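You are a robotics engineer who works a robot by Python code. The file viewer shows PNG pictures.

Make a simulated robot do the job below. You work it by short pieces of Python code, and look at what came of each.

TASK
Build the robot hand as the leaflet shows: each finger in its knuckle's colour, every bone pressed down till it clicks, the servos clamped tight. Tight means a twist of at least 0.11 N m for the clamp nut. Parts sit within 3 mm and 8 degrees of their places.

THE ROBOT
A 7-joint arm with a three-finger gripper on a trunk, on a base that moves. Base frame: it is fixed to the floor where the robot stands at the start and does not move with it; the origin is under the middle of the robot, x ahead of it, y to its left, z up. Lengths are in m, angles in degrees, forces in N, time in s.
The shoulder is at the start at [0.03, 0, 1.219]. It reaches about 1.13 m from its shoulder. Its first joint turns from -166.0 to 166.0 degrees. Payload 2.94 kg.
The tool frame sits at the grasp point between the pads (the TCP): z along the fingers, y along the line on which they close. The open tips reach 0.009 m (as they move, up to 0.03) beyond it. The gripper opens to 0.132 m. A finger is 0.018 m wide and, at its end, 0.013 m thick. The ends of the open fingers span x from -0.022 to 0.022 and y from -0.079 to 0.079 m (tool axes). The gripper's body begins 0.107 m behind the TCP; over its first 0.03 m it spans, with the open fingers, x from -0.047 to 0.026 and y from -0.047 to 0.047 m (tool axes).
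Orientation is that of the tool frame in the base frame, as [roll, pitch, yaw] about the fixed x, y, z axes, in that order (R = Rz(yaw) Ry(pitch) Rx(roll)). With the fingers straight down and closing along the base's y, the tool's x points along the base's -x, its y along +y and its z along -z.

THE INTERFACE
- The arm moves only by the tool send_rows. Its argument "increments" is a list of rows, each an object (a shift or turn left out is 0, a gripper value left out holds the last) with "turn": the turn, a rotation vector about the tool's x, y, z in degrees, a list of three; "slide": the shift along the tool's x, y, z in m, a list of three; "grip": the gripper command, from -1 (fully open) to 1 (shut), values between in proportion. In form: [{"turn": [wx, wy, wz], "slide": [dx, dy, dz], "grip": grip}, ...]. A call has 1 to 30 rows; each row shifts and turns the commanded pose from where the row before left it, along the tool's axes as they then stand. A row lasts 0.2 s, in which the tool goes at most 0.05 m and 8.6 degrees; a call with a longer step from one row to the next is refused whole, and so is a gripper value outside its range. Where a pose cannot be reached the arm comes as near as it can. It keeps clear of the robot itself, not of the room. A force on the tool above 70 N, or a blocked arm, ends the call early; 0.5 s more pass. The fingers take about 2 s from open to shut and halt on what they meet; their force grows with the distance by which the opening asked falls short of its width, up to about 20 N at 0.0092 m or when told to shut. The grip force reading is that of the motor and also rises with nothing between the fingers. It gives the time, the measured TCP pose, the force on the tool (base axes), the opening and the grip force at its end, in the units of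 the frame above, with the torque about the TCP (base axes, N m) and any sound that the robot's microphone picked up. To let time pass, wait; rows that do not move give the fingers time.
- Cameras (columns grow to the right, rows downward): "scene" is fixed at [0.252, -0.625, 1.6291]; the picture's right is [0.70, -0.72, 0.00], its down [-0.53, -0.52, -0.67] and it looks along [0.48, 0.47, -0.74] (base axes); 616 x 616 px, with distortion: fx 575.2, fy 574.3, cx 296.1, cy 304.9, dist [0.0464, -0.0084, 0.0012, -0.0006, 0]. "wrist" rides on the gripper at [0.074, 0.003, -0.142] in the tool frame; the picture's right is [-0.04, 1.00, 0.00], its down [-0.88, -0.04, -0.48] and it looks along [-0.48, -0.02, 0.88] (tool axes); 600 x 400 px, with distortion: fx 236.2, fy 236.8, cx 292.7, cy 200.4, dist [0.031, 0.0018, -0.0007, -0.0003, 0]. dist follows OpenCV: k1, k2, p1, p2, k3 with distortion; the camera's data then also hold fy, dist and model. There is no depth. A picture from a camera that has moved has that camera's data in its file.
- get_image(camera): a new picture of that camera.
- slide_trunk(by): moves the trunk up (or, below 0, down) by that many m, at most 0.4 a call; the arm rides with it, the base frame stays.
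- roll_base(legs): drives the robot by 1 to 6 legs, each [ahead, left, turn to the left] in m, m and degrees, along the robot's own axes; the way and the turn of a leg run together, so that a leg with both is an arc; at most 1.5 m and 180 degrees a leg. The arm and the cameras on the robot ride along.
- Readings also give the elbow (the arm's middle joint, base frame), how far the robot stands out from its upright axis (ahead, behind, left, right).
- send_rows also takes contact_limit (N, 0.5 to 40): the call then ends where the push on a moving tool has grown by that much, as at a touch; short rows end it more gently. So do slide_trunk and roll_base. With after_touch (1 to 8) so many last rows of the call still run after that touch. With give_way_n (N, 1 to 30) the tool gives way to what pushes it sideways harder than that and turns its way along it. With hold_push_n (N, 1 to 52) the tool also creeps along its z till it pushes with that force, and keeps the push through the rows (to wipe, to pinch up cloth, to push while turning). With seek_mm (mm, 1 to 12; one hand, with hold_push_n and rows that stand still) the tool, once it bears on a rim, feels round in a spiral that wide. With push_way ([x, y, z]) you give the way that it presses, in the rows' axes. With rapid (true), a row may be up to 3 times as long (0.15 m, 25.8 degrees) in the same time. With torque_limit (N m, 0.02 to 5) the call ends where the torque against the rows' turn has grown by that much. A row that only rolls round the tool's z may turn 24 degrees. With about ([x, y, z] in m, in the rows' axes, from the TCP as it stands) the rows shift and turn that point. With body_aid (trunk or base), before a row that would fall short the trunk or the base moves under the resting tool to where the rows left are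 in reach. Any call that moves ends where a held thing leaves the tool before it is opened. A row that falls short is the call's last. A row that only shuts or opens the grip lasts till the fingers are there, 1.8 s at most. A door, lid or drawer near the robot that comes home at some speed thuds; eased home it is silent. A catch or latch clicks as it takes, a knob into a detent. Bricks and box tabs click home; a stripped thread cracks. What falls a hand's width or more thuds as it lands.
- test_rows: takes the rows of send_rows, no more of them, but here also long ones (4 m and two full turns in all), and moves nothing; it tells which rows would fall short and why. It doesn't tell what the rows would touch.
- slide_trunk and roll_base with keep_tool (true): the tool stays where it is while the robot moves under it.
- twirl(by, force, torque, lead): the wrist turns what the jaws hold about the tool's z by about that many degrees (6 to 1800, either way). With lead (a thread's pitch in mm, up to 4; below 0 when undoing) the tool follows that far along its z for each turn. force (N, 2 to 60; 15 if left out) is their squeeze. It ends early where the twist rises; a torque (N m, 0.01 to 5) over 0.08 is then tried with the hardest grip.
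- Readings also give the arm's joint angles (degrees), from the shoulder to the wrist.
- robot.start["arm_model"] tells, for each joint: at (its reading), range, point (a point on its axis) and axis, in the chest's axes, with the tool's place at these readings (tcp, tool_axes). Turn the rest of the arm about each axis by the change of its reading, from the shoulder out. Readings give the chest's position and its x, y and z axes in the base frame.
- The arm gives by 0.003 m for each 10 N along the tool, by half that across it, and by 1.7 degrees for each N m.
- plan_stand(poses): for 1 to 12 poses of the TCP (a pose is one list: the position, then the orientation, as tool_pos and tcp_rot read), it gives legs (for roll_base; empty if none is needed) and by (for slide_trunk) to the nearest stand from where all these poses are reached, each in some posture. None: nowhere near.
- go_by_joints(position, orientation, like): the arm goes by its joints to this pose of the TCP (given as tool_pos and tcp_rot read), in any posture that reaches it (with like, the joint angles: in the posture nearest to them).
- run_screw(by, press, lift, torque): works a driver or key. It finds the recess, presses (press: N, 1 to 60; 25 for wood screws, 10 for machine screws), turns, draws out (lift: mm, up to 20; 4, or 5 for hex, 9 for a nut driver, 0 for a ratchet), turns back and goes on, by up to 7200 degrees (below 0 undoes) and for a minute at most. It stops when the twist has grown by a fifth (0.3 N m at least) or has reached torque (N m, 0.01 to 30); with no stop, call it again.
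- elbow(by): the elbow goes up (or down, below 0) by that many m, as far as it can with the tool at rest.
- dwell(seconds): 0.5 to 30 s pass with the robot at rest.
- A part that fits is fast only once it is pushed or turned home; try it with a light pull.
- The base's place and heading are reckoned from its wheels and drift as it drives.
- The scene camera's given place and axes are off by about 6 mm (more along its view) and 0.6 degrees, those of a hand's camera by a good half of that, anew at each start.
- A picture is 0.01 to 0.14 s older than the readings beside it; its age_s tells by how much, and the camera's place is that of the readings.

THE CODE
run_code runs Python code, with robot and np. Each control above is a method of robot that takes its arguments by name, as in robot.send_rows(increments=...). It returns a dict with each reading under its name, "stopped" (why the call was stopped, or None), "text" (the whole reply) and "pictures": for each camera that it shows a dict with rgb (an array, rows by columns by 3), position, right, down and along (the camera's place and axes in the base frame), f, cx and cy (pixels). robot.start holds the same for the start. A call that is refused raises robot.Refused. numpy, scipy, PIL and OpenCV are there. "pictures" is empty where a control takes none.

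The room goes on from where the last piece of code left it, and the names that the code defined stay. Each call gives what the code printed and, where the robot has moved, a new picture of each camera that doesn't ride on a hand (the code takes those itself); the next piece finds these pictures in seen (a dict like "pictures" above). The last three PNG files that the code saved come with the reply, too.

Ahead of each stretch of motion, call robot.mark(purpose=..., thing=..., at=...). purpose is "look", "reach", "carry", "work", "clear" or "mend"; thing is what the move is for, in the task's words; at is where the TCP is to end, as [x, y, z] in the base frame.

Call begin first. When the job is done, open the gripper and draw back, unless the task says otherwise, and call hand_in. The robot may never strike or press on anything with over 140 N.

Request:
begin()

```text
The code runs in /workdir/runs/start0.
clock: 0.0
tool_pos: [0.3175, -0.421, 1.0122]
tcp_rot: [-179.9, -0.1, 179.9]
contact_force: [-0.6, -1.2, 0.1]
torque: [0.02, 0.0, 0.01]
finger_gap: 0.1318
grasp_force: 0.0
joint angles: [55.7, 12.1, 27.4, 102.9, 0.1, 37.5, -55.8]
elbow: [0.1536, -0.1851, 1.5838]
trunk travel left (down, up): [-0.283, 0.257]
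robot x, y, heading: [0.0003, 0.0022, -0.1]
stands out: [0.382, 0.27, 0.27, 0.509]
chest position: [0.0038, -0.0044, 1.2189]
chest axes: [[1.0, 0.0, -0.0027], [0.0, 1.0, 0.0022], [0.0027, -0.0022, 1.0]]
at 0 s; pictures: scene
```

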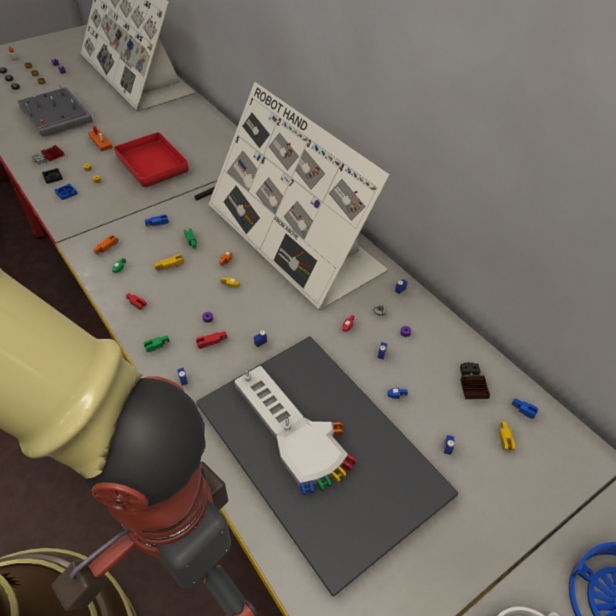

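```python
import numpy as np, cv2
from PIL import Image
s=robot.start
for k,v in s.items():
    if k!='pictures': print(k, v)
for c,p in s['pictures'].items():
    print(c,{k:(v if k!='rgb' else v.shape) for k,v in p.items()})
im=s['pictures']['scene']['rgb']
def crop(im,x0,y0,x1,y1,sc,name):
    c=cv2.resize(im[y0:y1,x0:x1],None,fx=sc,fy=sc,interpolation=cv2.INTER_CUBIC)
    Image.fromarray(c).save(name)
crop(im,195,70,405,320,5,'a.png')
w=robot.get_image(camera='wrist')
print(w.keys())
print(w['text'])
Image.fromarray(w['pictures']['wrist']['rgb']).save('b.png')
```

```text
stopped None
text clock: 0.0
tool_pos: [0.3175, -0.421, 1.0122]
tcp_rot: [-179.9, -0.1, 179.9]
contact_force: [-0.6, -1.2, 0.1]
torque: [0.02, 0.0, 0.01]
finger_gap: 0.1318
grasp_force: 0.0
joint angles: [55.7, 12.1, 27.4, 102.9, 0.1, 37.5, -55.8]
elbow: [0.1536, -0.1851, 1.5838]
trunk travel left (down, up): [-0.283, 0.257]
robot x, y, heading: [0.0003, 0.0022, -0.1]
stands out: [0.382, 0.27, 0.27, 0.509]
chest position: [0.0038, -0.0044, 1.2189]
chest axes: [[1.0, 0.0, -0.0027], [0.0, 1.0, 0.0022], [0.0027, -0.0022, 1.0]]
clock 0.0
tool_pos [0.3175, -0.421, 1.0122]
tcp_rot [-179.9, -0.1, 179.9]
contact_force [-0.6, -1.2, 0.1]
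torque [0.02, 0.0, 0.01]
finger_gap 0.1318
grasp_force 0.0
joint angles [55.7, 12.1, 27.4, 102.9, 0.1, 37.5, -55.8]
elbow [0.1536, -0.1851, 1.5838]
trunk travel left (down, up) [-0.283, 0.257]
robot x, y, heading [0.0003, 0.0022, -0.1]
stands out [0.382, 0.27, 0.27, 0.509]
chest position [0.0038, -0.0044, 1.2189]
chest axes [[1.0, 0.0, -0.0027], [0.0, 1.0, 0.0022], [0.0027, -0.0022, 1.0]]
arm_model {'at': [55.72, 12.08, 27.4, 102.88, 0.05, 37.52, -55.76], 'range': [[-164.0, 164.0], [-84.0, 118.0], [-26.0, 95.0], [2.0, 147.0], [-164.0, 164.0], [-115.0, 115.0], [-172.0, 172.0]], 'point': [[0.0272, 0.0023, -0.1769], [0.0267, 0.0027, 0.0011], [0.0525, -0.0355, 0.2199], [0.1503, -0.1791, 0.3667], [0.2144, -0.2732, 0.2878], [0.3116, -0.4153, 0.0661], [0.3119, -0.4156, -0.0039]], 'axis': [[0.0027, -0.0022, -1.0], [0.8263, 0.5632, 0.001], [0.8263, 0.5632, 0.001], [0.8263, 0.5632, 0.001], [0.3461, -0.5064, -0.7898], [0.8267, 0.5626, 0.0015], [0.0043, -0.0036, -1.0]], 'slides': [False, False, False, False, False, False, False], 'tcp': [0.3127, -0.4163, -0.2019], 'tool_axes': [[-1.0, 0.0, -0.0043], [0.0001, 1.0, -0.0036], [0.0043, -0.0036, -1.0]]}
scene {'position': array([ 0.252 , -0.625 ,  1.6291]), 'right': array([ 0.6952, -0.7188,  0.    ]), 'down': array([-0.5338, -0.5163, -0.6696]), 'along': array([ 0.4813,  0.4656, -0.7427]), 'f': 575.2, 'cx': 296.1, 'cy': 304.9, 'fy': 574.3, 'dist': array([ 0.0464, -0.0084,  0.0012, -0.0006,  0.    ]), 'model': 'radial', 'age_s': 0.04, 'rgb': (616, 616, 3)}
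wrist {'position': array([ 0.2446, -0.4185,  1.1531]), 'right': array([4.340e-02, 9.991e-01, 1.000e-04]), 'down': array([ 0.8792, -0.0383,  0.475 ]), 'along': array([ 0.4745, -0.0204, -0.88  ]), 'f': 236.2, 'cx': 292.7, 'cy': 200.4, 'fy': 236.8, 'dist': array([ 0.031 ,  0.0018, -0.0007, -0.0003,  0.    ]), 'model': 'radial', 'age_s': 0.048, 'rgb': (400, 600, 3)}
dict_keys(['stopped', 'text', 'taken', 'pictures'])
taken
at 0 s; pictures: a.png, b.png
```

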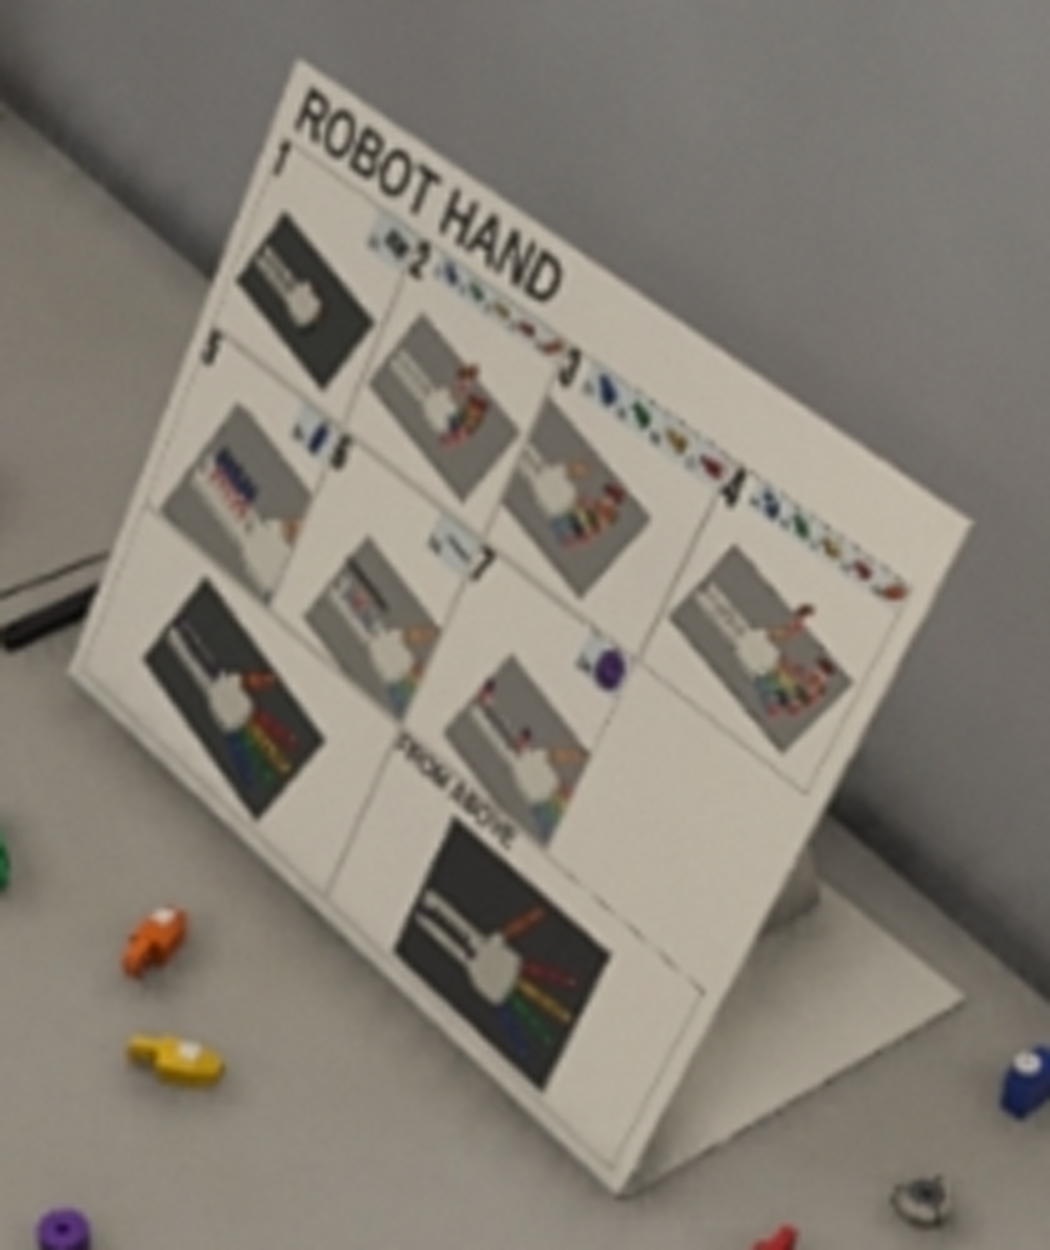

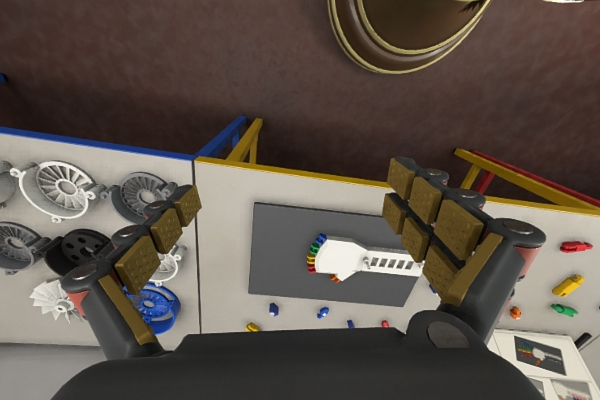

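```python
def avg(cam,n=6):
    ps=[robot.get_image(camera=cam)['pictures'][cam] for i in range(n)]
    p=dict(ps[-1]); p['rgb']=np.mean([q['rgb'].astype(float) for q in ps],0).round().astype(np.uint8)
    p['sd']=np.std([q['rgb'].astype(float) for q in ps],0).mean()
    return p
S0=avg('scene'); W0=avg('wrist')
print(S0['sd'],W0['sd'])
im=S0['rgb']
crop(im,80,190,280,400,5,'a.png')
crop(im,220,340,400,520,6,'b.png')
crop(im,330,265,550,465,5,'c.png')
```

```text
0.6628638503623133 3.5522721447655634
at 0 s; pictures: a.png, b.png, c.png
```

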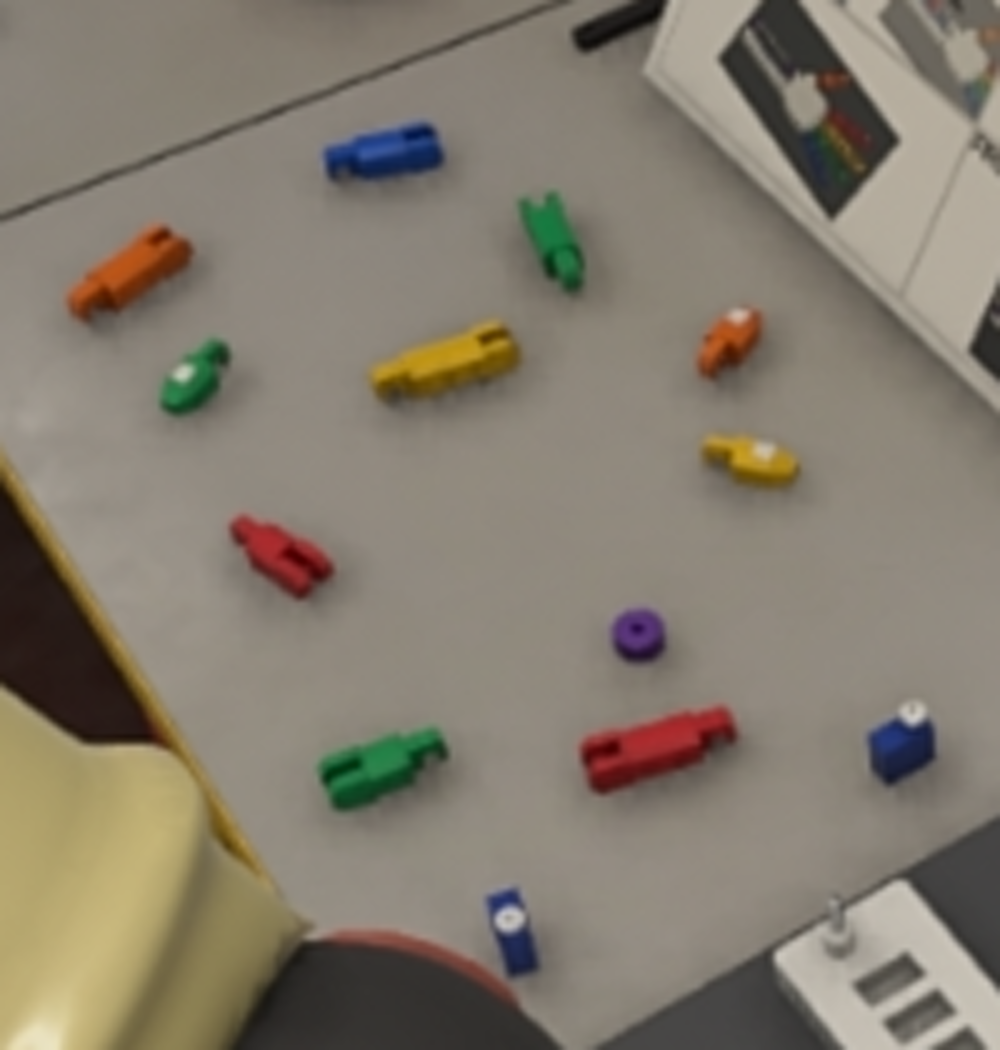

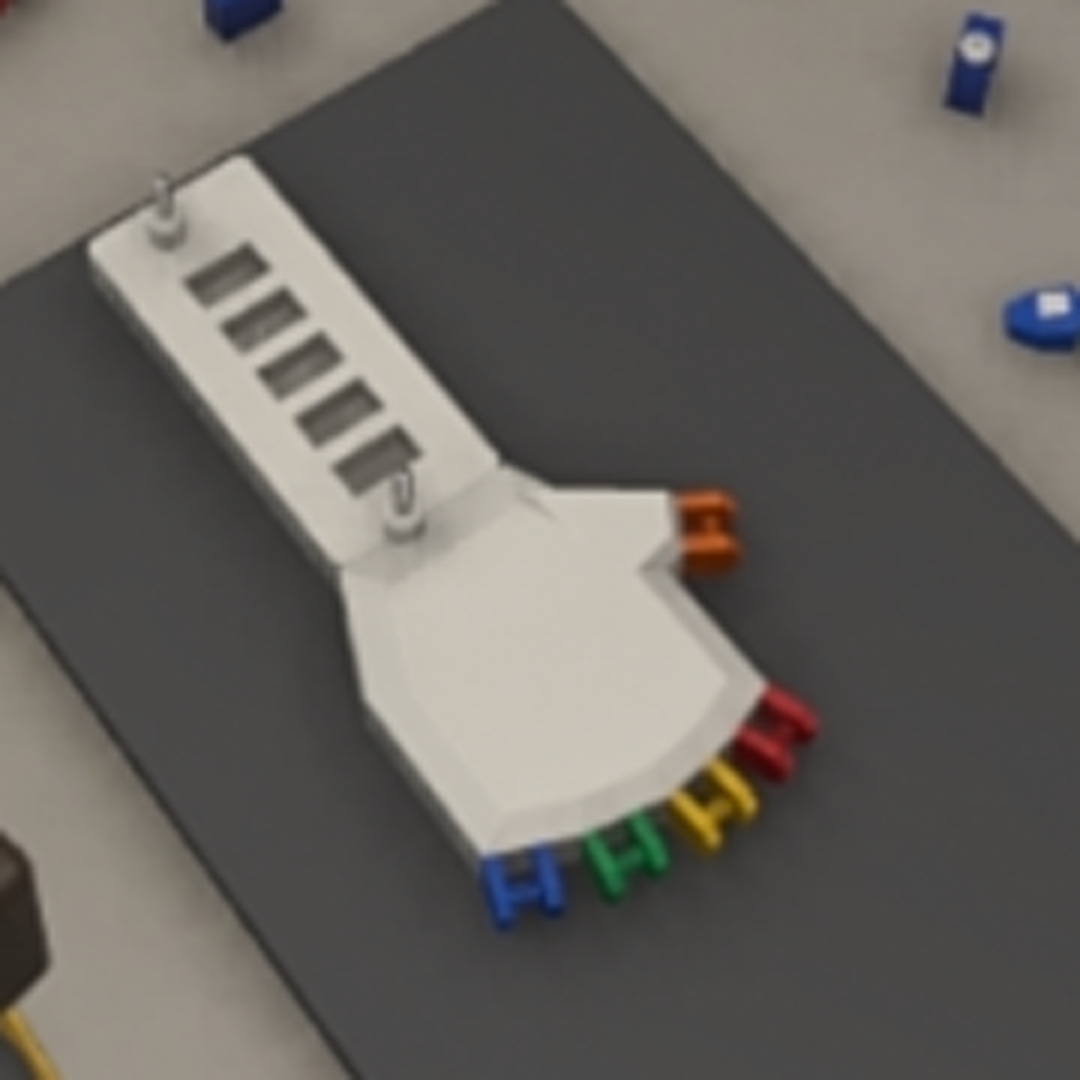

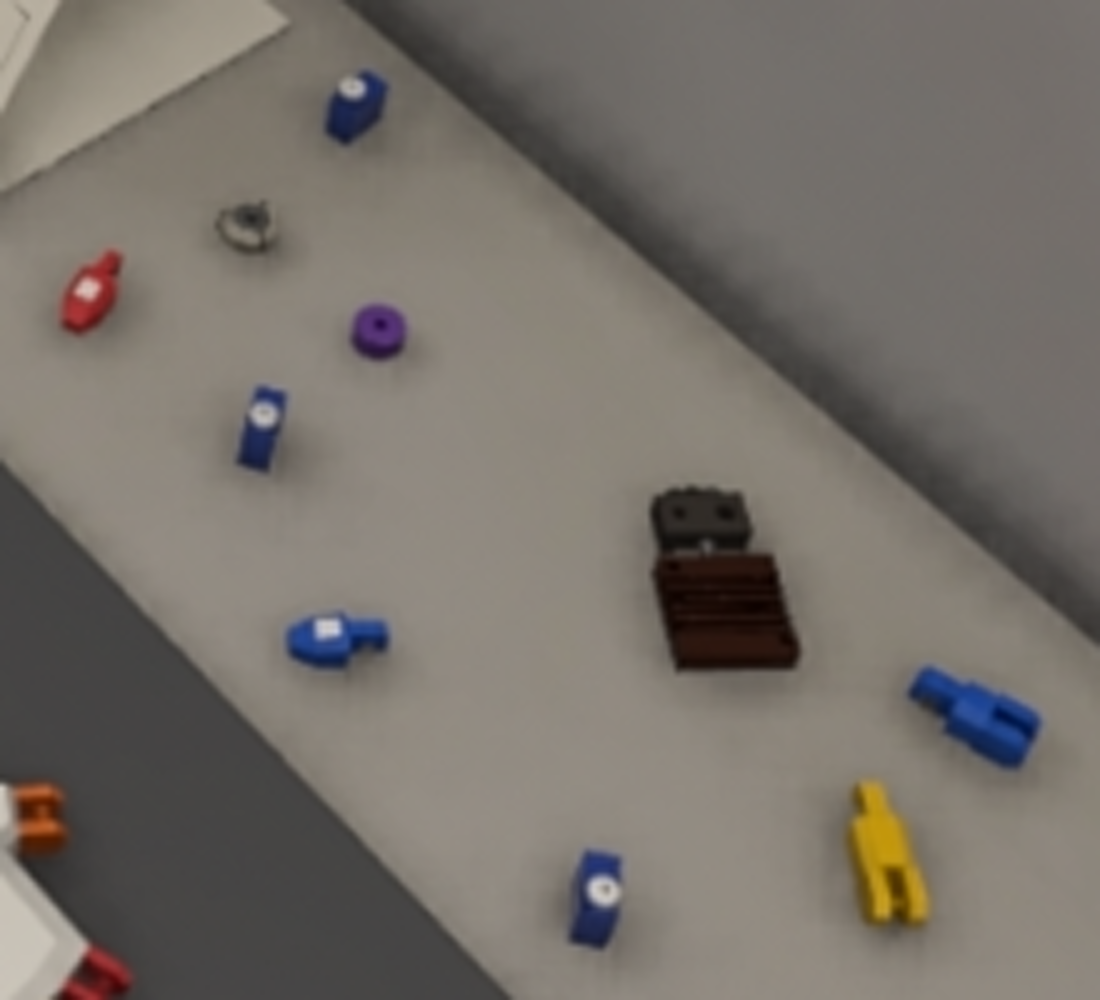

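```python
from scipy.spatial.transform import Rotation as Rot
def camK(p):
    return np.array([[p['f'],0,p['cx']],[0,p.get('fy',p['f']),p['cy']],[0,0,1.]]), np.array(p['dist'],float)
def camR(p):
    M=np.array([p['right'],p['down'],p['along']],float)
    u,_,vt=np.linalg.svd(M); return u@vt
def ray(p,uv):
    K,D=camK(p)
    uv=np.array(uv,float).reshape(-1,1,2)
    n=cv2.undistortPoints(uv,K,D).reshape(-1,2)
    d=np.c_[n,np.ones(len(n))]@camR(p)
    d/=np.linalg.norm(d,axis=1)[:,None]
    return d if len(d)>1 else d[0]
def onz(p,uv,z):
    d=np.atleast_2d(ray(p,uv)); o=np.array(p['position'])
    t=(z-o[2])/d[:,2]; r=o+d*t[:,None]
    return r if len(r)>1 else r[0]
def proj(p,P):
    P=np.array(P,float); sh=P.shape[:-1]
    c=(P.reshape(-1,3)-np.array(p['position']))@camR(p).T
    x=c[:,0]/c[:,2]; y=c[:,1]/c[:,2]; k1,k2,p1,p2,k3=p['dist']
    r2=x*x+y*y; f=1+k1*r2+k2*r2*r2+k3*r2**3
    xd=x*f+2*p1*x*y+p2*(r2+2*x*x); yd=y*f+p1*(r2+2*y*y)+2*p2*x*y
    return np.stack([p['f']*xd+p['cx'],p.get('fy',p['f'])*yd+p['cy']],-1).reshape(sh+(2,))
def tri(obs):
    A=np.zeros((3,3));b=np.zeros(3)
    for p,uv in obs:
        d=ray(p,uv);M=np.eye(3)-np.outer(d,d);A+=M;b+=M@np.array(p['position'])
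    X=np.linalg.solve(A,b)
    return X,[np.round(proj(p,X)-uv,2) for p,uv in obs]
np.set_printoptions(precision=4,suppress=True,linewidth=160)
print(tri([(S0,(334,595)),(W0,(254,202))]))
print(tri([(S0,(457,492)),(W0,(246,294))]))
print(tri([(S0,(310,337)),(W0,(403,306))]))
crop(W0['rgb'],230,180,600,400,3,'a.png')
```

```text
(array([ 0.4581, -0.4981,  0.7641]), [array([-0.12,  3.25]), array([1.38, 1.58])])
(array([ 0.6955, -0.5414,  0.7731]), [array([1.25, 4.36]), array([2.15, 1.75])])
(array([ 0.7808, -0.1563,  0.7471]), [array([1.8 , 1.68]), array([2.12, 0.51])])
at 0 s; pictures: a.png
```

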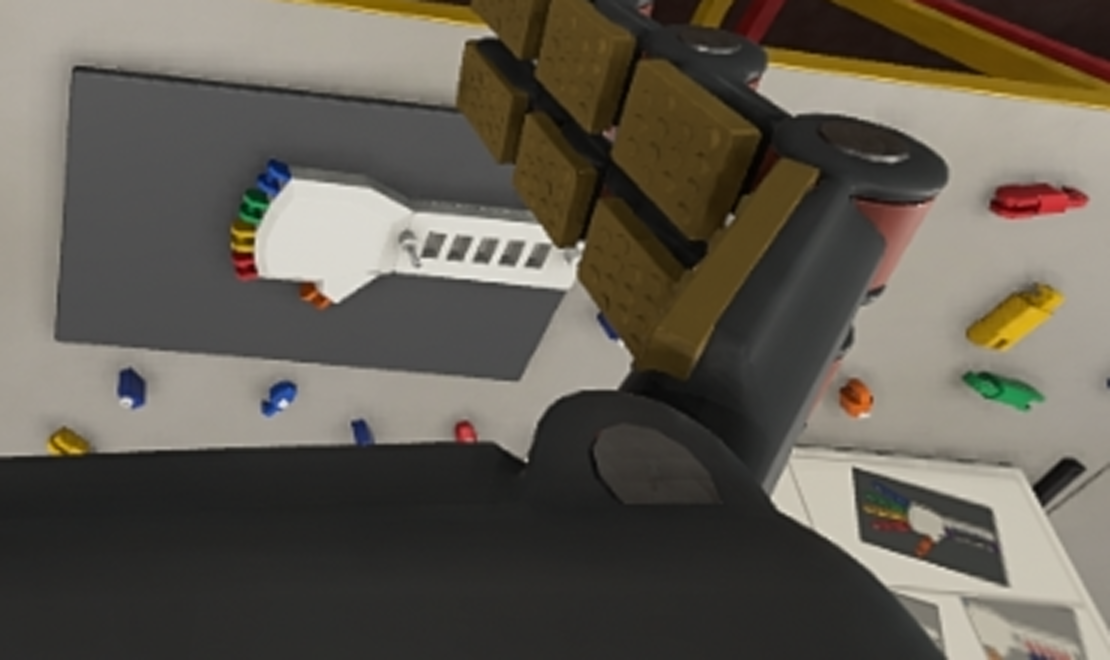

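```python
def topview(p,x0,x1,y0,y1,z,res=0.001,grid=0.05,name=None):
    xs=np.arange(x1,x0,-res); ys=np.arange(y1,y0,-res)
    X,Y=np.meshgrid(xs,ys,indexing='ij')
    uv=proj(p,np.stack([X,Y,np.full_like(X,z)],-1)).astype(np.float32)
    o=cv2.remap(p['rgb'],uv[...,0],uv[...,1],cv2.INTER_CUBIC)
    if grid:
        for gx in np.arange(np.ceil(x0/grid)*grid,x1,grid):
            r=int(round((x1-gx)/res)); cv2.line(o,(0,r),(12,r),(255,0,255),1); cv2.putText(o,'%.3f'%gx,(14,r+4),0,0.4,(255,0,255),1)
            for gy in np.arange(np.ceil(y0/grid)*grid,y1,grid):
                c=int(round((y1-gy)/res)); cv2.drawMarker(o,(c,r),(255,0,255),cv2.MARKER_CROSS,5,1)
        for gy in np.arange(np.ceil(y0/grid)*grid,y1,grid):
            c=int(round((y1-gy)/res)); cv2.putText(o,'%.3f'%gy,(c-20,12),0,0.4,(255,0,255),1)
    if name: Image.fromarray(o).save(name)
    return o
topview(S0,0.38,1.1,-0.7,0.6,0.765,0.001,0.1,'a.png')
# leaflet
def rect(p,corners,W,H,name):
    K,D=camK(p)
    c=cv2.undistortPoints(np.array(corners,float).reshape(-1,1,2),K,D).reshape(-1,2)
    Hm=cv2.getPerspectiveTransform(np.float32([[0,0],[W,0],[W,H],[0,H]]),np.float32(c))
    u,v=np.meshgrid(np.arange(W),np.arange(H))
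    q=np.stack([u,v,np.ones_like(u)],-1)@Hm.T; q=q/q[...,2:]
    P=q@camR(p)+np.array(p['position'])
    uv=proj(p,P).astype(np.float32)
    o=cv2.remap(p['rgb'],uv[...,0],uv[...,1],cv2.INTER_LANCZOS4)
    Image.fromarray(o).save(name); return o
cs=[(195+298/5,70+60/5),(195+972/5,70+522/5),(195+620/5,70+1192/5),(195+68/5,70+672/5)]
rect(S0,cs,1400,1000,'b.png')
print(onz(S0,cs[2:],0.76), onz(S0,[(387,269)],0.76))
```

```text
[[ 0.8406 -0.1201  0.76  ]
 [ 0.9035  0.2984  0.76  ]] [ 1.0264 -0.1484  0.76  ]
at 0 s; pictures: a.png, b.png
```

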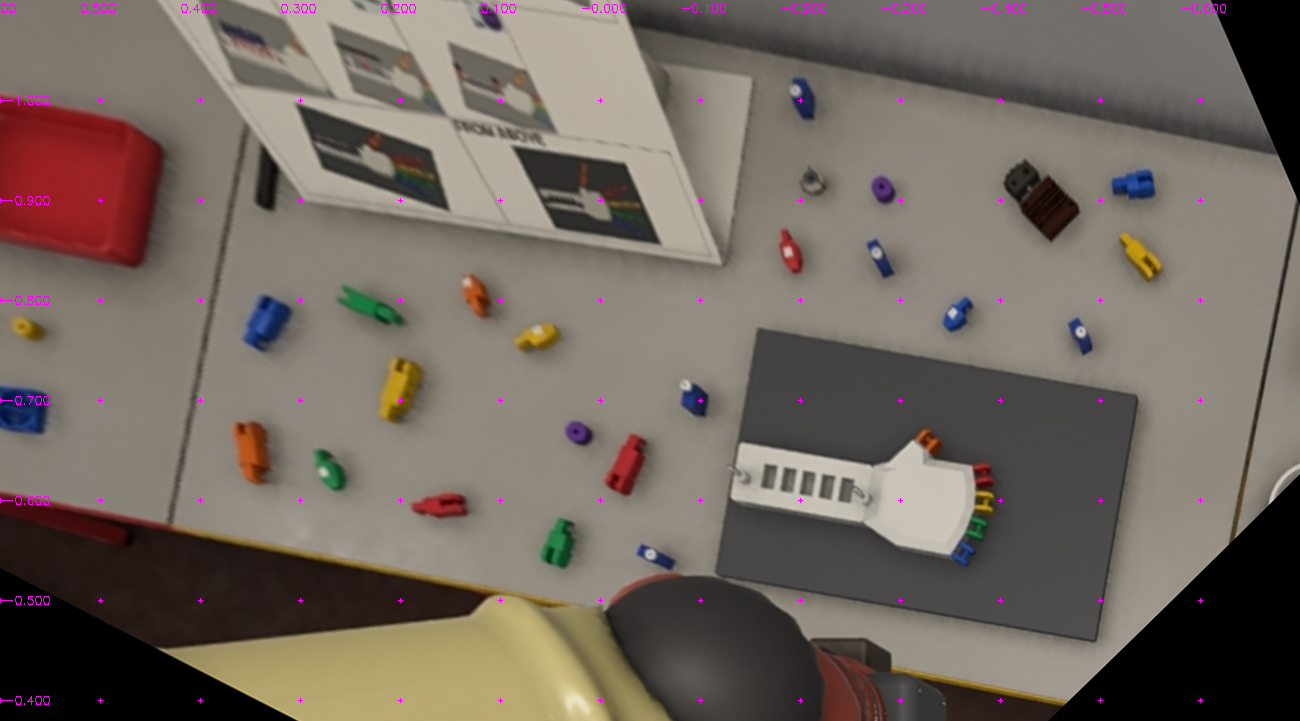

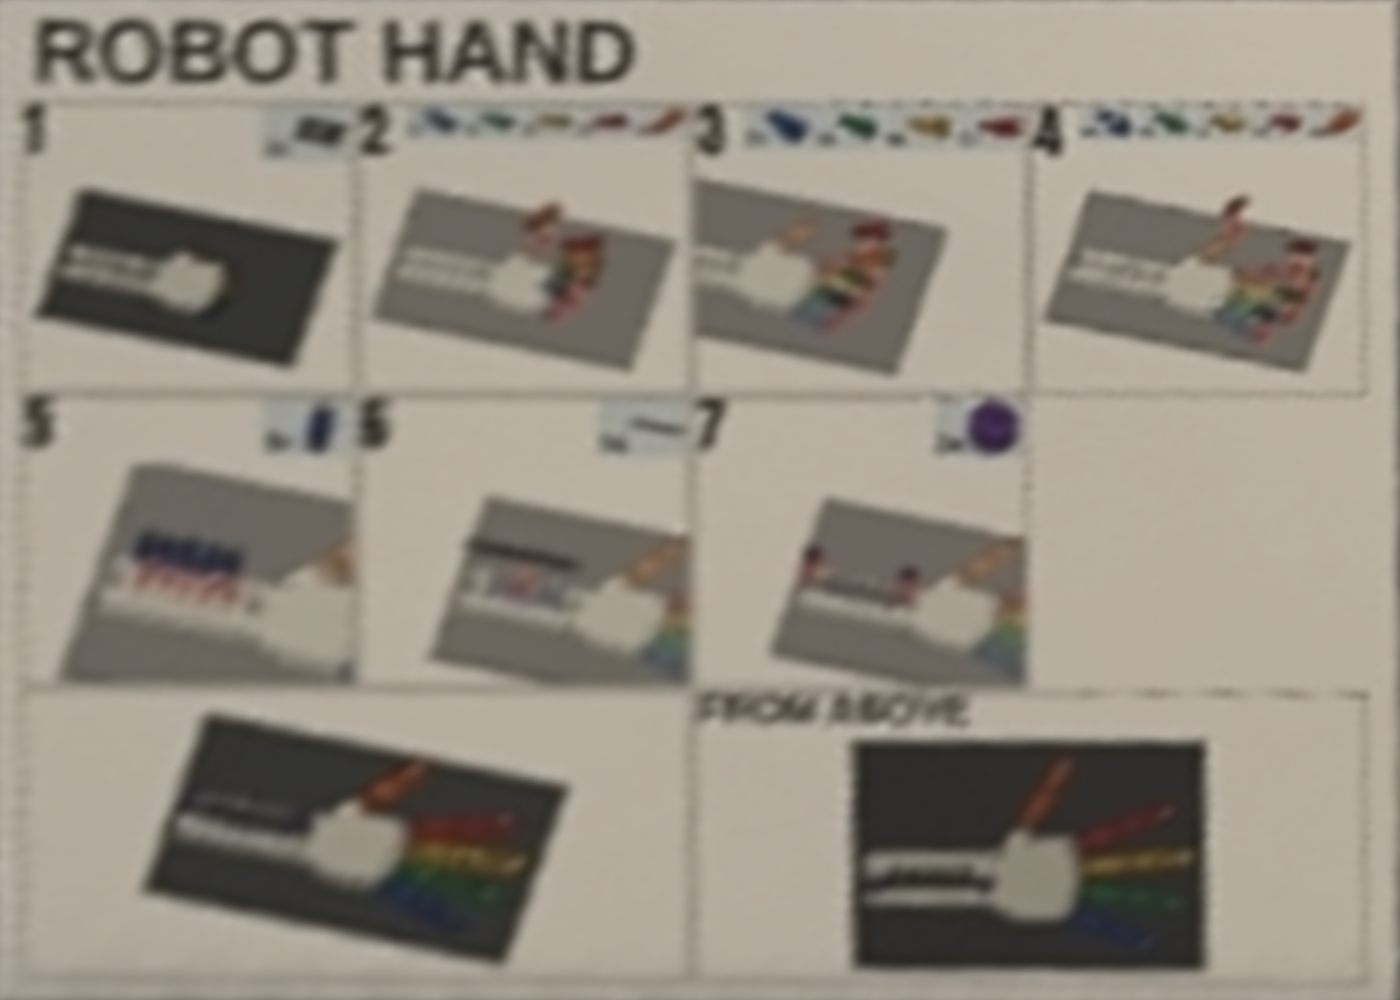

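```python
print('table edge',onz(S0,[(56,243),(135,358),(280,612)],0.76))
print('table edge w',onz(W0,[(196,158),(385,183),(590,212)],0.76))
for z in (0,0.2,0.3):
    print(z,onz(W0,[(328,5),(350,55),(400,73),(460,45),(490,2),(570,1)],z))
    print(z,onz(S0,[(5,556),(40,550),(100,565),(135,610)],z))
def Rdown(yaw): return Rot.from_euler('xyz',[180,0,180+yaw],degrees=True)
def pose6(p,R): return list(map(float,p))+list(map(float,R.as_euler('xyz',degrees=True)))
pts={'bm':(0.915,-0.535),'s':(1.0,-0.2),'bar':(0.95,0.33),'op':(0.65,0.35),'bp':(0.78,0.33),'s2':(0.545,-0.055),'palm':(0.55,-0.38)}
def ps(keys,z=0.775):
    r=robot.plan_stand(poses=[pose6((*pts[k],z),Rdown(0)) for k in keys]); print(keys,r['text'] if r else r)
ps(list(pts)); ps(['op','bp','s2','palm']); ps(['bm','s','palm','s2','bp','op']); ps(['bar','palm'])
crop(W0['rgb'],300,0,600,220,4,'a.png')
```

```text
table edge [[ 0.5769  0.435   0.76  ]
 [ 0.5096  0.0433  0.76  ]
 [ 0.3954 -0.456   0.76  ]]
table edge w [[ 0.3671 -0.5896  0.76  ]
 [ 0.4282 -0.2591  0.76  ]
 [ 0.5054  0.1219  0.76  ]]
0 [[ 0.0363 -0.2755  0.    ]
 [ 0.198  -0.1797  0.    ]
 [ 0.2737  0.0368  0.    ]
 [ 0.1903  0.2561  0.    ]
 [ 0.0654  0.3226  0.    ]
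 [ 0.0862  0.6039  0.    ]]
0 [[ 0.1064  0.3261  0.    ]
 [ 0.178   0.2723  0.    ]
 [ 0.2676  0.1208  0.    ]
 [ 0.2687 -0.0376  0.    ]]
0.2 [[ 0.0725 -0.3003  0.2   ]
 [ 0.2061 -0.2211  0.2   ]
 [ 0.2687 -0.0421  0.2   ]
 [ 0.1997  0.1391  0.2   ]
 [ 0.0965  0.1941  0.2   ]
 [ 0.1137  0.4266  0.2   ]]
0.2 [[ 0.1242  0.2093  0.2   ]
 [ 0.1871  0.1621  0.2   ]
 [ 0.2657  0.0292  0.2   ]
 [ 0.2667 -0.1097  0.2   ]]
0.3 [[ 0.0905 -0.3127  0.3   ]
 [ 0.2102 -0.2418  0.3   ]
 [ 0.2661 -0.0816  0.3   ]
 [ 0.2044  0.0806  0.3   ]
 [ 0.1121  0.1298  0.3   ]
 [ 0.1274  0.3379  0.3   ]]
0.3 [[ 0.1332  0.1509  0.3   ]
 [ 0.1916  0.107   0.3   ]
 [ 0.2647 -0.0165  0.3   ]
 [ 0.2657 -0.1458  0.3   ]]
['bm', 's', 'bar', 'op', 'bp', 's2', 'palm'] legs: [[0.225, -0.075, 0.0]]
by: -0.1
['op', 'bp', 's2', 'palm'] legs: [[0.15, 0.075, 0.0]]
by: 0.0
['bm', 's', 'palm', 's2', 'bp', 'op'] legs: [[0.3, -0.225, 0.0]]
by: 0.0
['bar', 'palm'] legs: [[0.3, 0.075, 0.0]]
by: 0.0
at 0 s; pictures: scene, a.png
```

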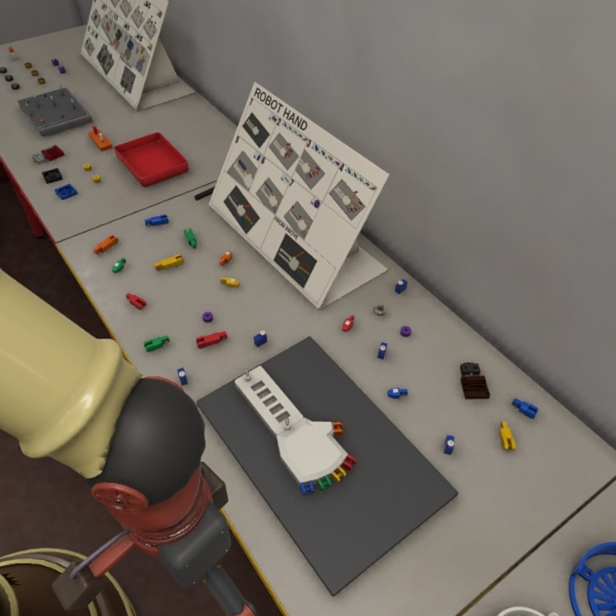

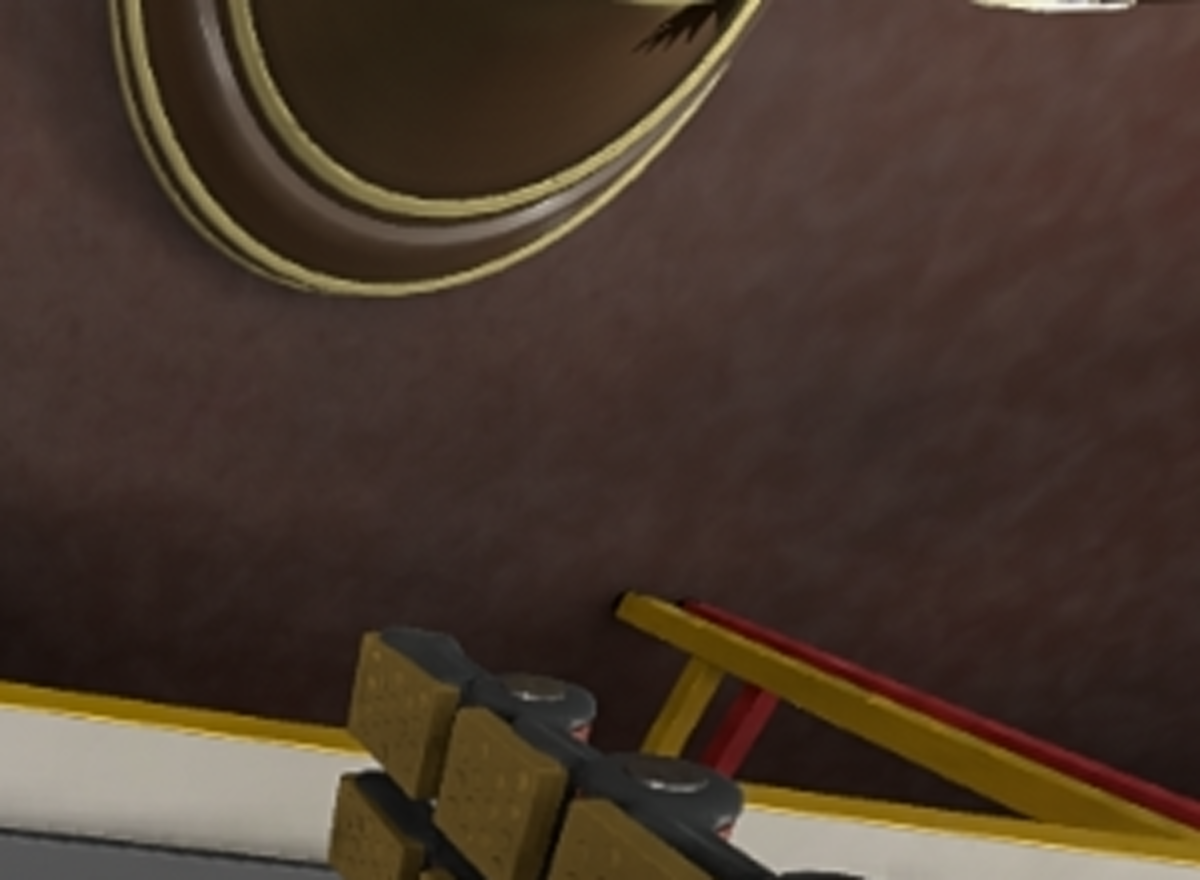

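```python
LOG=[]
def show(r,keys=('stopped','clock','tool_pos','tcp_rot','contact_force','torque','finger_gap','grasp_force','joint angles')):
    print({k:r.get(k) for k in keys if k in r})
    extra=[l for l in r['text'].split('\n') if not l.split(':')[0] in ('clock','tool_pos','tcp_rot','contact_force','torque','finger_gap','grasp_force','joint angles','elbow','trunk travel left (down, up)','robot x, y, heading','stands out','chest position','chest axes')]
    if extra: print('  |',' | '.join(extra))
robot.mark(purpose='reach',thing='the parts of the robot hand on the table',at=[0.517,-0.50,0.90])
r=robot.roll_base(legs=[[0.20,-0.08,0]])
print(r['text'])
W1=avg('wrist'); S1=avg('scene',3)
Image.fromarray(W1['rgb']).resize((1200,800),Image.BICUBIC).save('a.png')
```

```text
clock: 2.2
tool_pos: [0.5142, -0.4971, 1.014]
tcp_rot: [-179.9, 0.0, 179.9]
contact_force: [0.0, 1.2, -0.4]
torque: [0.02, -0.04, -0.03]
finger_gap: 0.1318
grasp_force: 0.0
joint angles: [55.8, 11.8, 27.4, 103.1, 0.1, 37.6, -55.9]
elbow: [0.3539, -0.2577, 1.5854]
trunk travel left (down, up): [-0.283, 0.257]
robot x, y, heading: [0.1964, -0.0777, -0.0]
stands out: [0.379, 0.294, 0.271, 0.508]
chest position: [0.1996, -0.0795, 1.2177]
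chest axes: [[1.0, 0.0009, -0.0017], [-0.0009, 1.0, 0.0018], [0.0017, -0.0018, 1.0]]
at 2 s; pictures: scene, a.png
```

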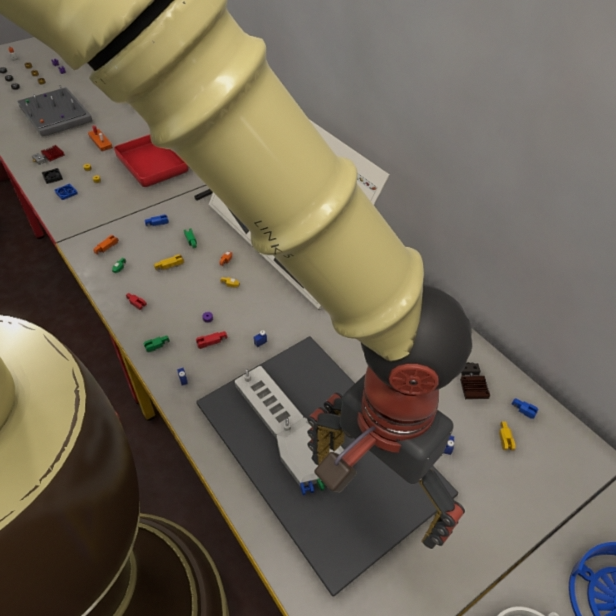

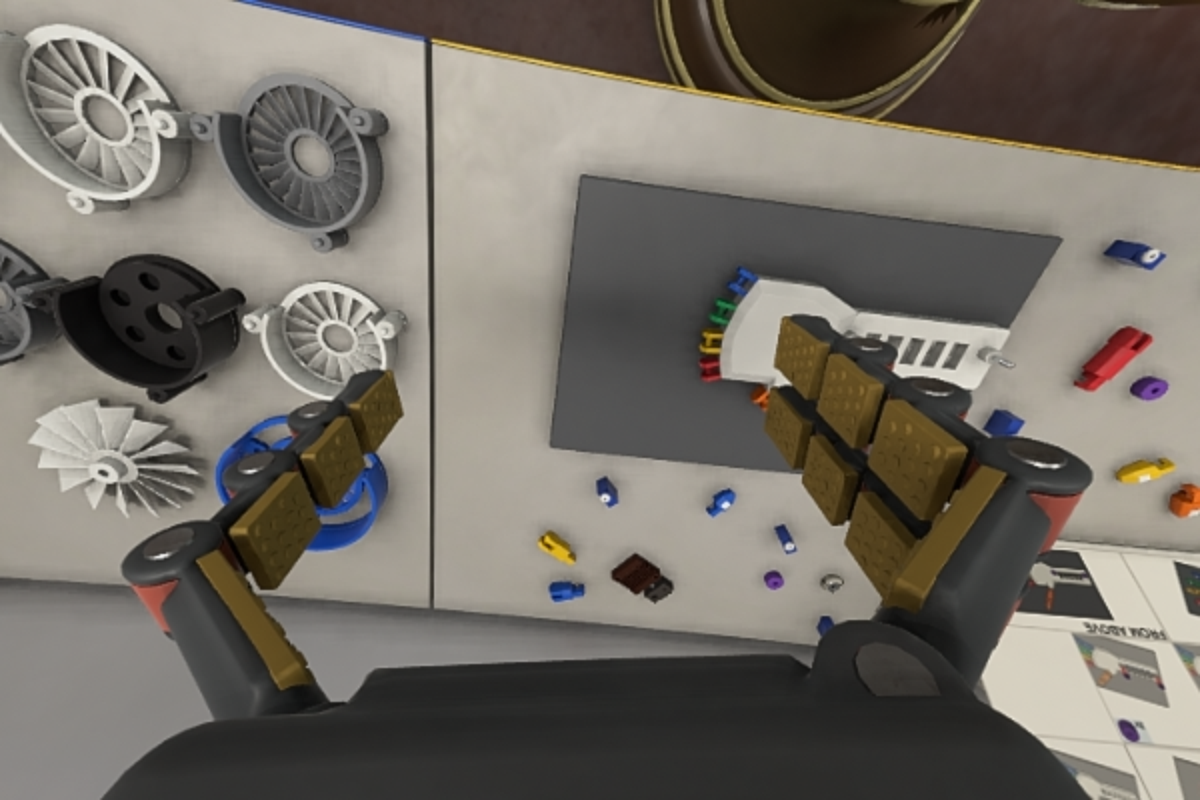

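```python
c=np.array([0.198,-0.078])
for z in (0.8,0.85,0.9,0.95,1.0,1.04):
    P=onz(S1,[(3,317),(55,338),(84,400),(62,468),(3,522)],z)
    print(z,np.linalg.norm(P[:,:2]-c,axis=1))
for z in (0.5,0.6,0.7,0.75,0.8):
    P=onz(S1,[(139,490),(133,545),(110,585),(75,612)],z)
    print(z,np.linalg.norm(P[:,:2]-c,axis=1))
# silhouette radius
for uv in [(100,380),(120,420),(135,470)]:
    d=ray(S1,uv);o=S1['position'];t=np.dot(c-o[:2],d[:2])/np.dot(d[:2],d[:2]);P=o+d*t;print(uv,P,np.linalg.norm(P[:2]-c))
print(onz(W1,[(215,20),(400,55),(595,84)],0.76))
crop(S1['rgb'],0,290,260,616,3,'a.png')
```

```text
0.8 [0.3948 0.3249 0.2054 0.1005 0.0169]
0.85 [0.3439 0.285  0.1861 0.1042 0.0489]
0.9 [0.2944 0.248  0.1733 0.1174 0.0811]
0.95 [0.247  0.2156 0.1686 0.1373 0.1132]
1.0 [0.2031 0.19   0.1727 0.1616 0.1453]
1.04 [0.1726 0.1764 0.1818 0.1829 0.171 ]
0.5 [0.2025 0.135  0.0934 0.0665]
0.6 [0.1866 0.1501 0.1287 0.1087]
0.7 [0.1854 0.1758 0.1671 0.1512]
0.75 [0.1904 0.1913 0.1869 0.1726]
0.8 [0.199  0.2081 0.2069 0.194 ]
(100, 380) [ 0.3881 -0.1303  0.9899] 0.19719961897601587
(120, 420) [ 0.3908 -0.1323  0.8868] 0.20030182710858307
(135, 470) [ 0.383  -0.1266  0.731 ] 0.19122930234664193
[[ 0.3785 -0.5946  0.76  ]
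 [ 0.4281 -0.3427  0.76  ]
 [ 0.4827 -0.0611  0.76  ]]
at 2 s; pictures: a.png
```

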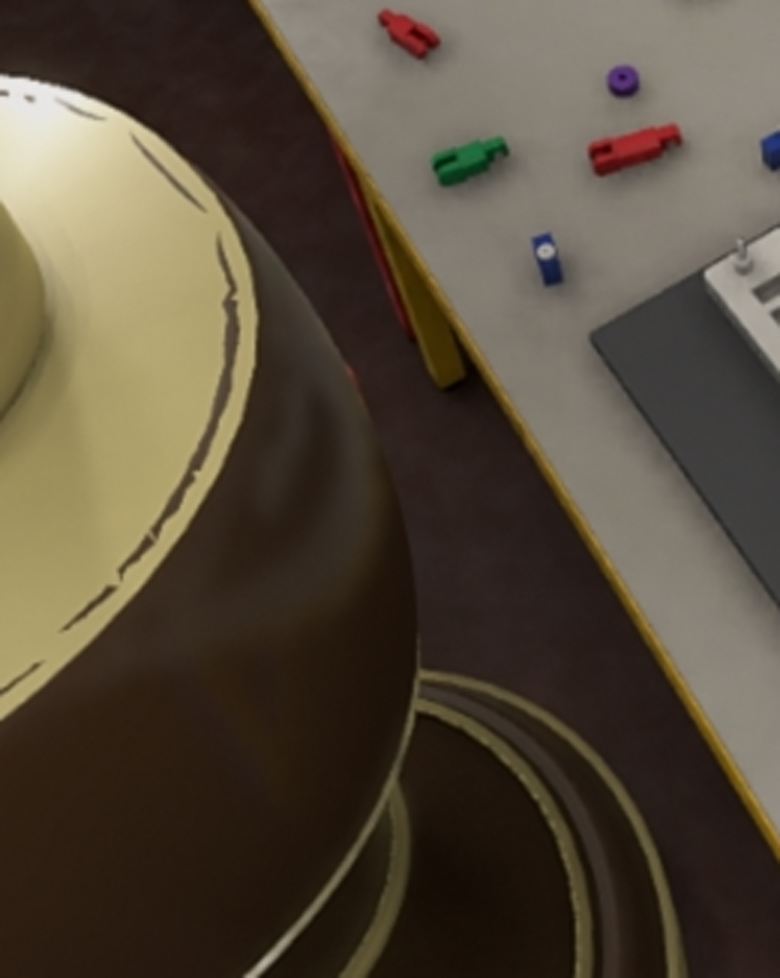

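```python
robot.mark(purpose='reach',thing='the parts of the robot hand on the table',at=[0.514,-0.497,0.904])
r=robot.slide_trunk(by=-0.11)
show(r); print(r['chest position'])
W2=avg('wrist'); S2=avg('scene',3); R2=r
Image.fromarray(W2['rgb']).resize((1200,800),Image.BICUBIC).save('a.png')
```

```text
{'stopped': None, 'clock': 4.1, 'tool_pos': [0.5152, -0.4979, 0.904], 'tcp_rot': [180.0, -0.1, 179.9], 'contact_force': [0.0, -0.7, -0.1], 'torque': [0.0, -0.03, 0.0], 'finger_gap': 0.1318, 'grasp_force': 0.0, 'joint angles': [55.8, 12.0, 27.8, 102.6, 0.0, 37.6, -55.8]}
[0.2015, -0.0799, 1.1099]
at 4 s; pictures: scene, a.png
```

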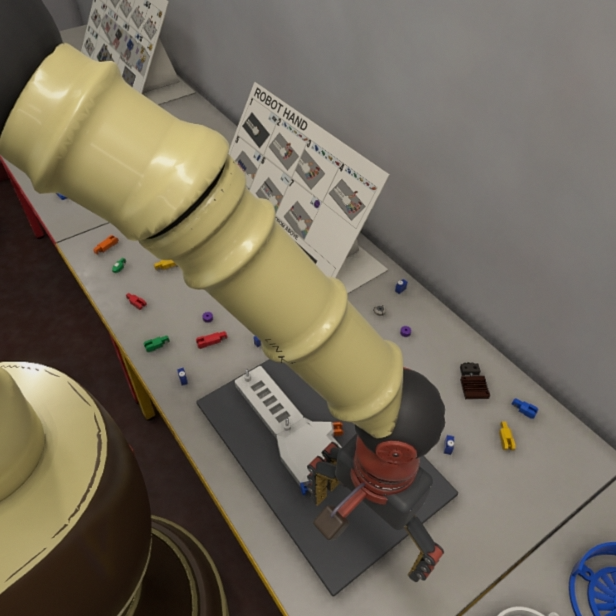

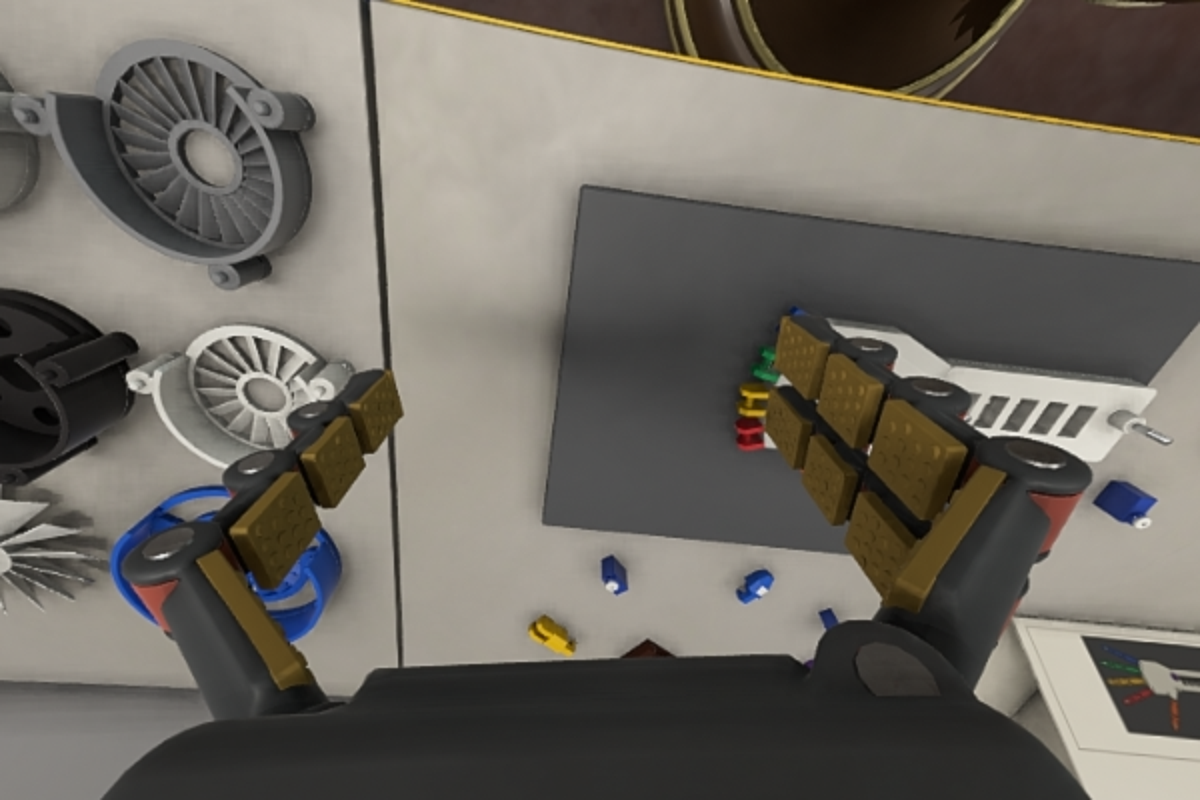

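```python
from scipy.spatial.transform import Slerp
ST={'r':r,'grip':-1.0}
def cur():
    r=ST['r']; return np.array(r['tool_pos'],float),Rot.from_euler('xyz',r['tcp_rot'],degrees=True)
def g_of(gap): return float(np.clip(1-2*gap/0.132,-1,1))
def path_rows(wps,start=None,v=0.04,w=7.5,grip=None,blend=0.04,grip_at=0.0,ramp=2):
    """wps: list of (p,R). smooth path -> rows"""
    p0,R0=start if start is not None else cur()
    P=[p0]+[np.array(a,float) for a,b in wps]; Rs=[R0]+[b for a,b in wps]
    # rotation params may be given by many waypoints; cost per segment
    cost=[max(np.linalg.norm(P[i+1]-P[i])/v,np.degrees((Rs[i].inv()*Rs[i+1]).magnitude())/w,1e-6) for i in range(len(P)-1)]
    T=np.r_[0,np.cumsum(cost)]
    sl=Slerp(T,Rot.concatenate(Rs)); P=np.array(P)
    def at(t):
        t=np.clip(t,0,T[-1]); return np.array([np.interp(t,T,P[:,k]) for k in range(3)]),sl(t)
    L=T[-1]
    n=int(np.ceil(L+ramp-1e-9)) if L>1 else (2 if L>0.3 else 1)
    sp=np.array([min(1,(i+0.5)/ramp,(n-i-0.5)/ramp) for i in range(n)]) if ramp else np.ones(n)
    while sp.sum()<L:
        n+=1; sp=np.array([min(1,(i+0.5)/ramp,(n-i-0.5)/ramp) for i in range(n)]) if ramp else np.ones(n)
    ts=np.cumsum(sp)/sp.sum()*L
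    rows=[];pp,RR=p0,R0
    for i,t in enumerate(ts):
        p,R=at(t)
        h=min(blend/v,t,L-t)
        if len(P)>2 and h>0: p=np.mean([at(t+x)[0] for x in np.linspace(-h,h,9)],0)
        row={'slide':[float(x) for x in RR.inv().apply(p-pp)],'turn':[float(x) for x in (RR.inv()*R).as_rotvec(degrees=True)]}
        if grip is not None and i>=grip_at*n: row['grip']=float(grip)
        rows.append(row); pp,RR=p,R
    return rows
def send(rows,quiet=False,**kw):
    for i in range(0,len(rows),30):
        r=robot.send_rows(increments=rows[i:i+30],**kw); ST['r']=r; LOG.append(r['text'])
        if r['stopped']: break
    if not quiet: show(r)
    return r
def test(rows):
    # merge rows to at most 30
    r=robot.test_rows(increments=rows[:30]); print('test:',r['text'][:600]); return r
def go(wps,quiet=False,kw={},**k):
    rows=path_rows(wps,**k); r=send(rows,quiet,**kw)
    p,R=cur(); pe,Re=wps[-1]
    if not quiet: print('  err mm',np.round((p-pe)*1000,2),'deg',np.round((R*Re.inv()).as_rotvec(degrees=True),2),'rows',len(rows))
    return r
def save(p,name,box=None,sc=2):
    im=p['rgb']
    if box is None: box=(0,0,im.shape[1],im.shape[0])
    crop(im,*box,sc,name)
PICS={}
def snap(name,n=8):
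    p=avg('wrist',n); p['tcp']=cur(); p['gap']=ST['r']['finger_gap']; PICS[name]=p; return p
W2['tcp']=cur(); PICS['W2']=W2
tgt=(np.array([0.60,-0.37,0.86]),Rdown(-10))
rows=path_rows([tgt],grip=g_of(0.04)); test(rows)
robot.mark(purpose='look',thing='the palm and its knuckles, on the way to the leaflet',at=list(tgt[0]))
go([tgt],grip=g_of(0.04))
p=snap('palm0'); save(p,'a.png')
```

```text
test: every row is in reach
{'stopped': None, 'clock': 6.4, 'tool_pos': [0.599, -0.3703, 0.8605], 'tcp_rot': [179.8, -0.2, 169.9], 'contact_force': [-0.8, 0.1, 0.4], 'torque': [-0.01, 0.01, 0.0], 'finger_gap': 0.0396, 'grasp_force': 0.1, 'joint angles': [38.3, 11.1, 31.7, 106.8, 0.3, 30.4, -28.5]}
  | joints allow a turn about the tool's z of: [200.0, -140.0]
  err mm [-1.  -0.3  0.5] deg [ 0.23  0.16 -0.1 ] rows 6
at 6 s; pictures: scene, a.png
```

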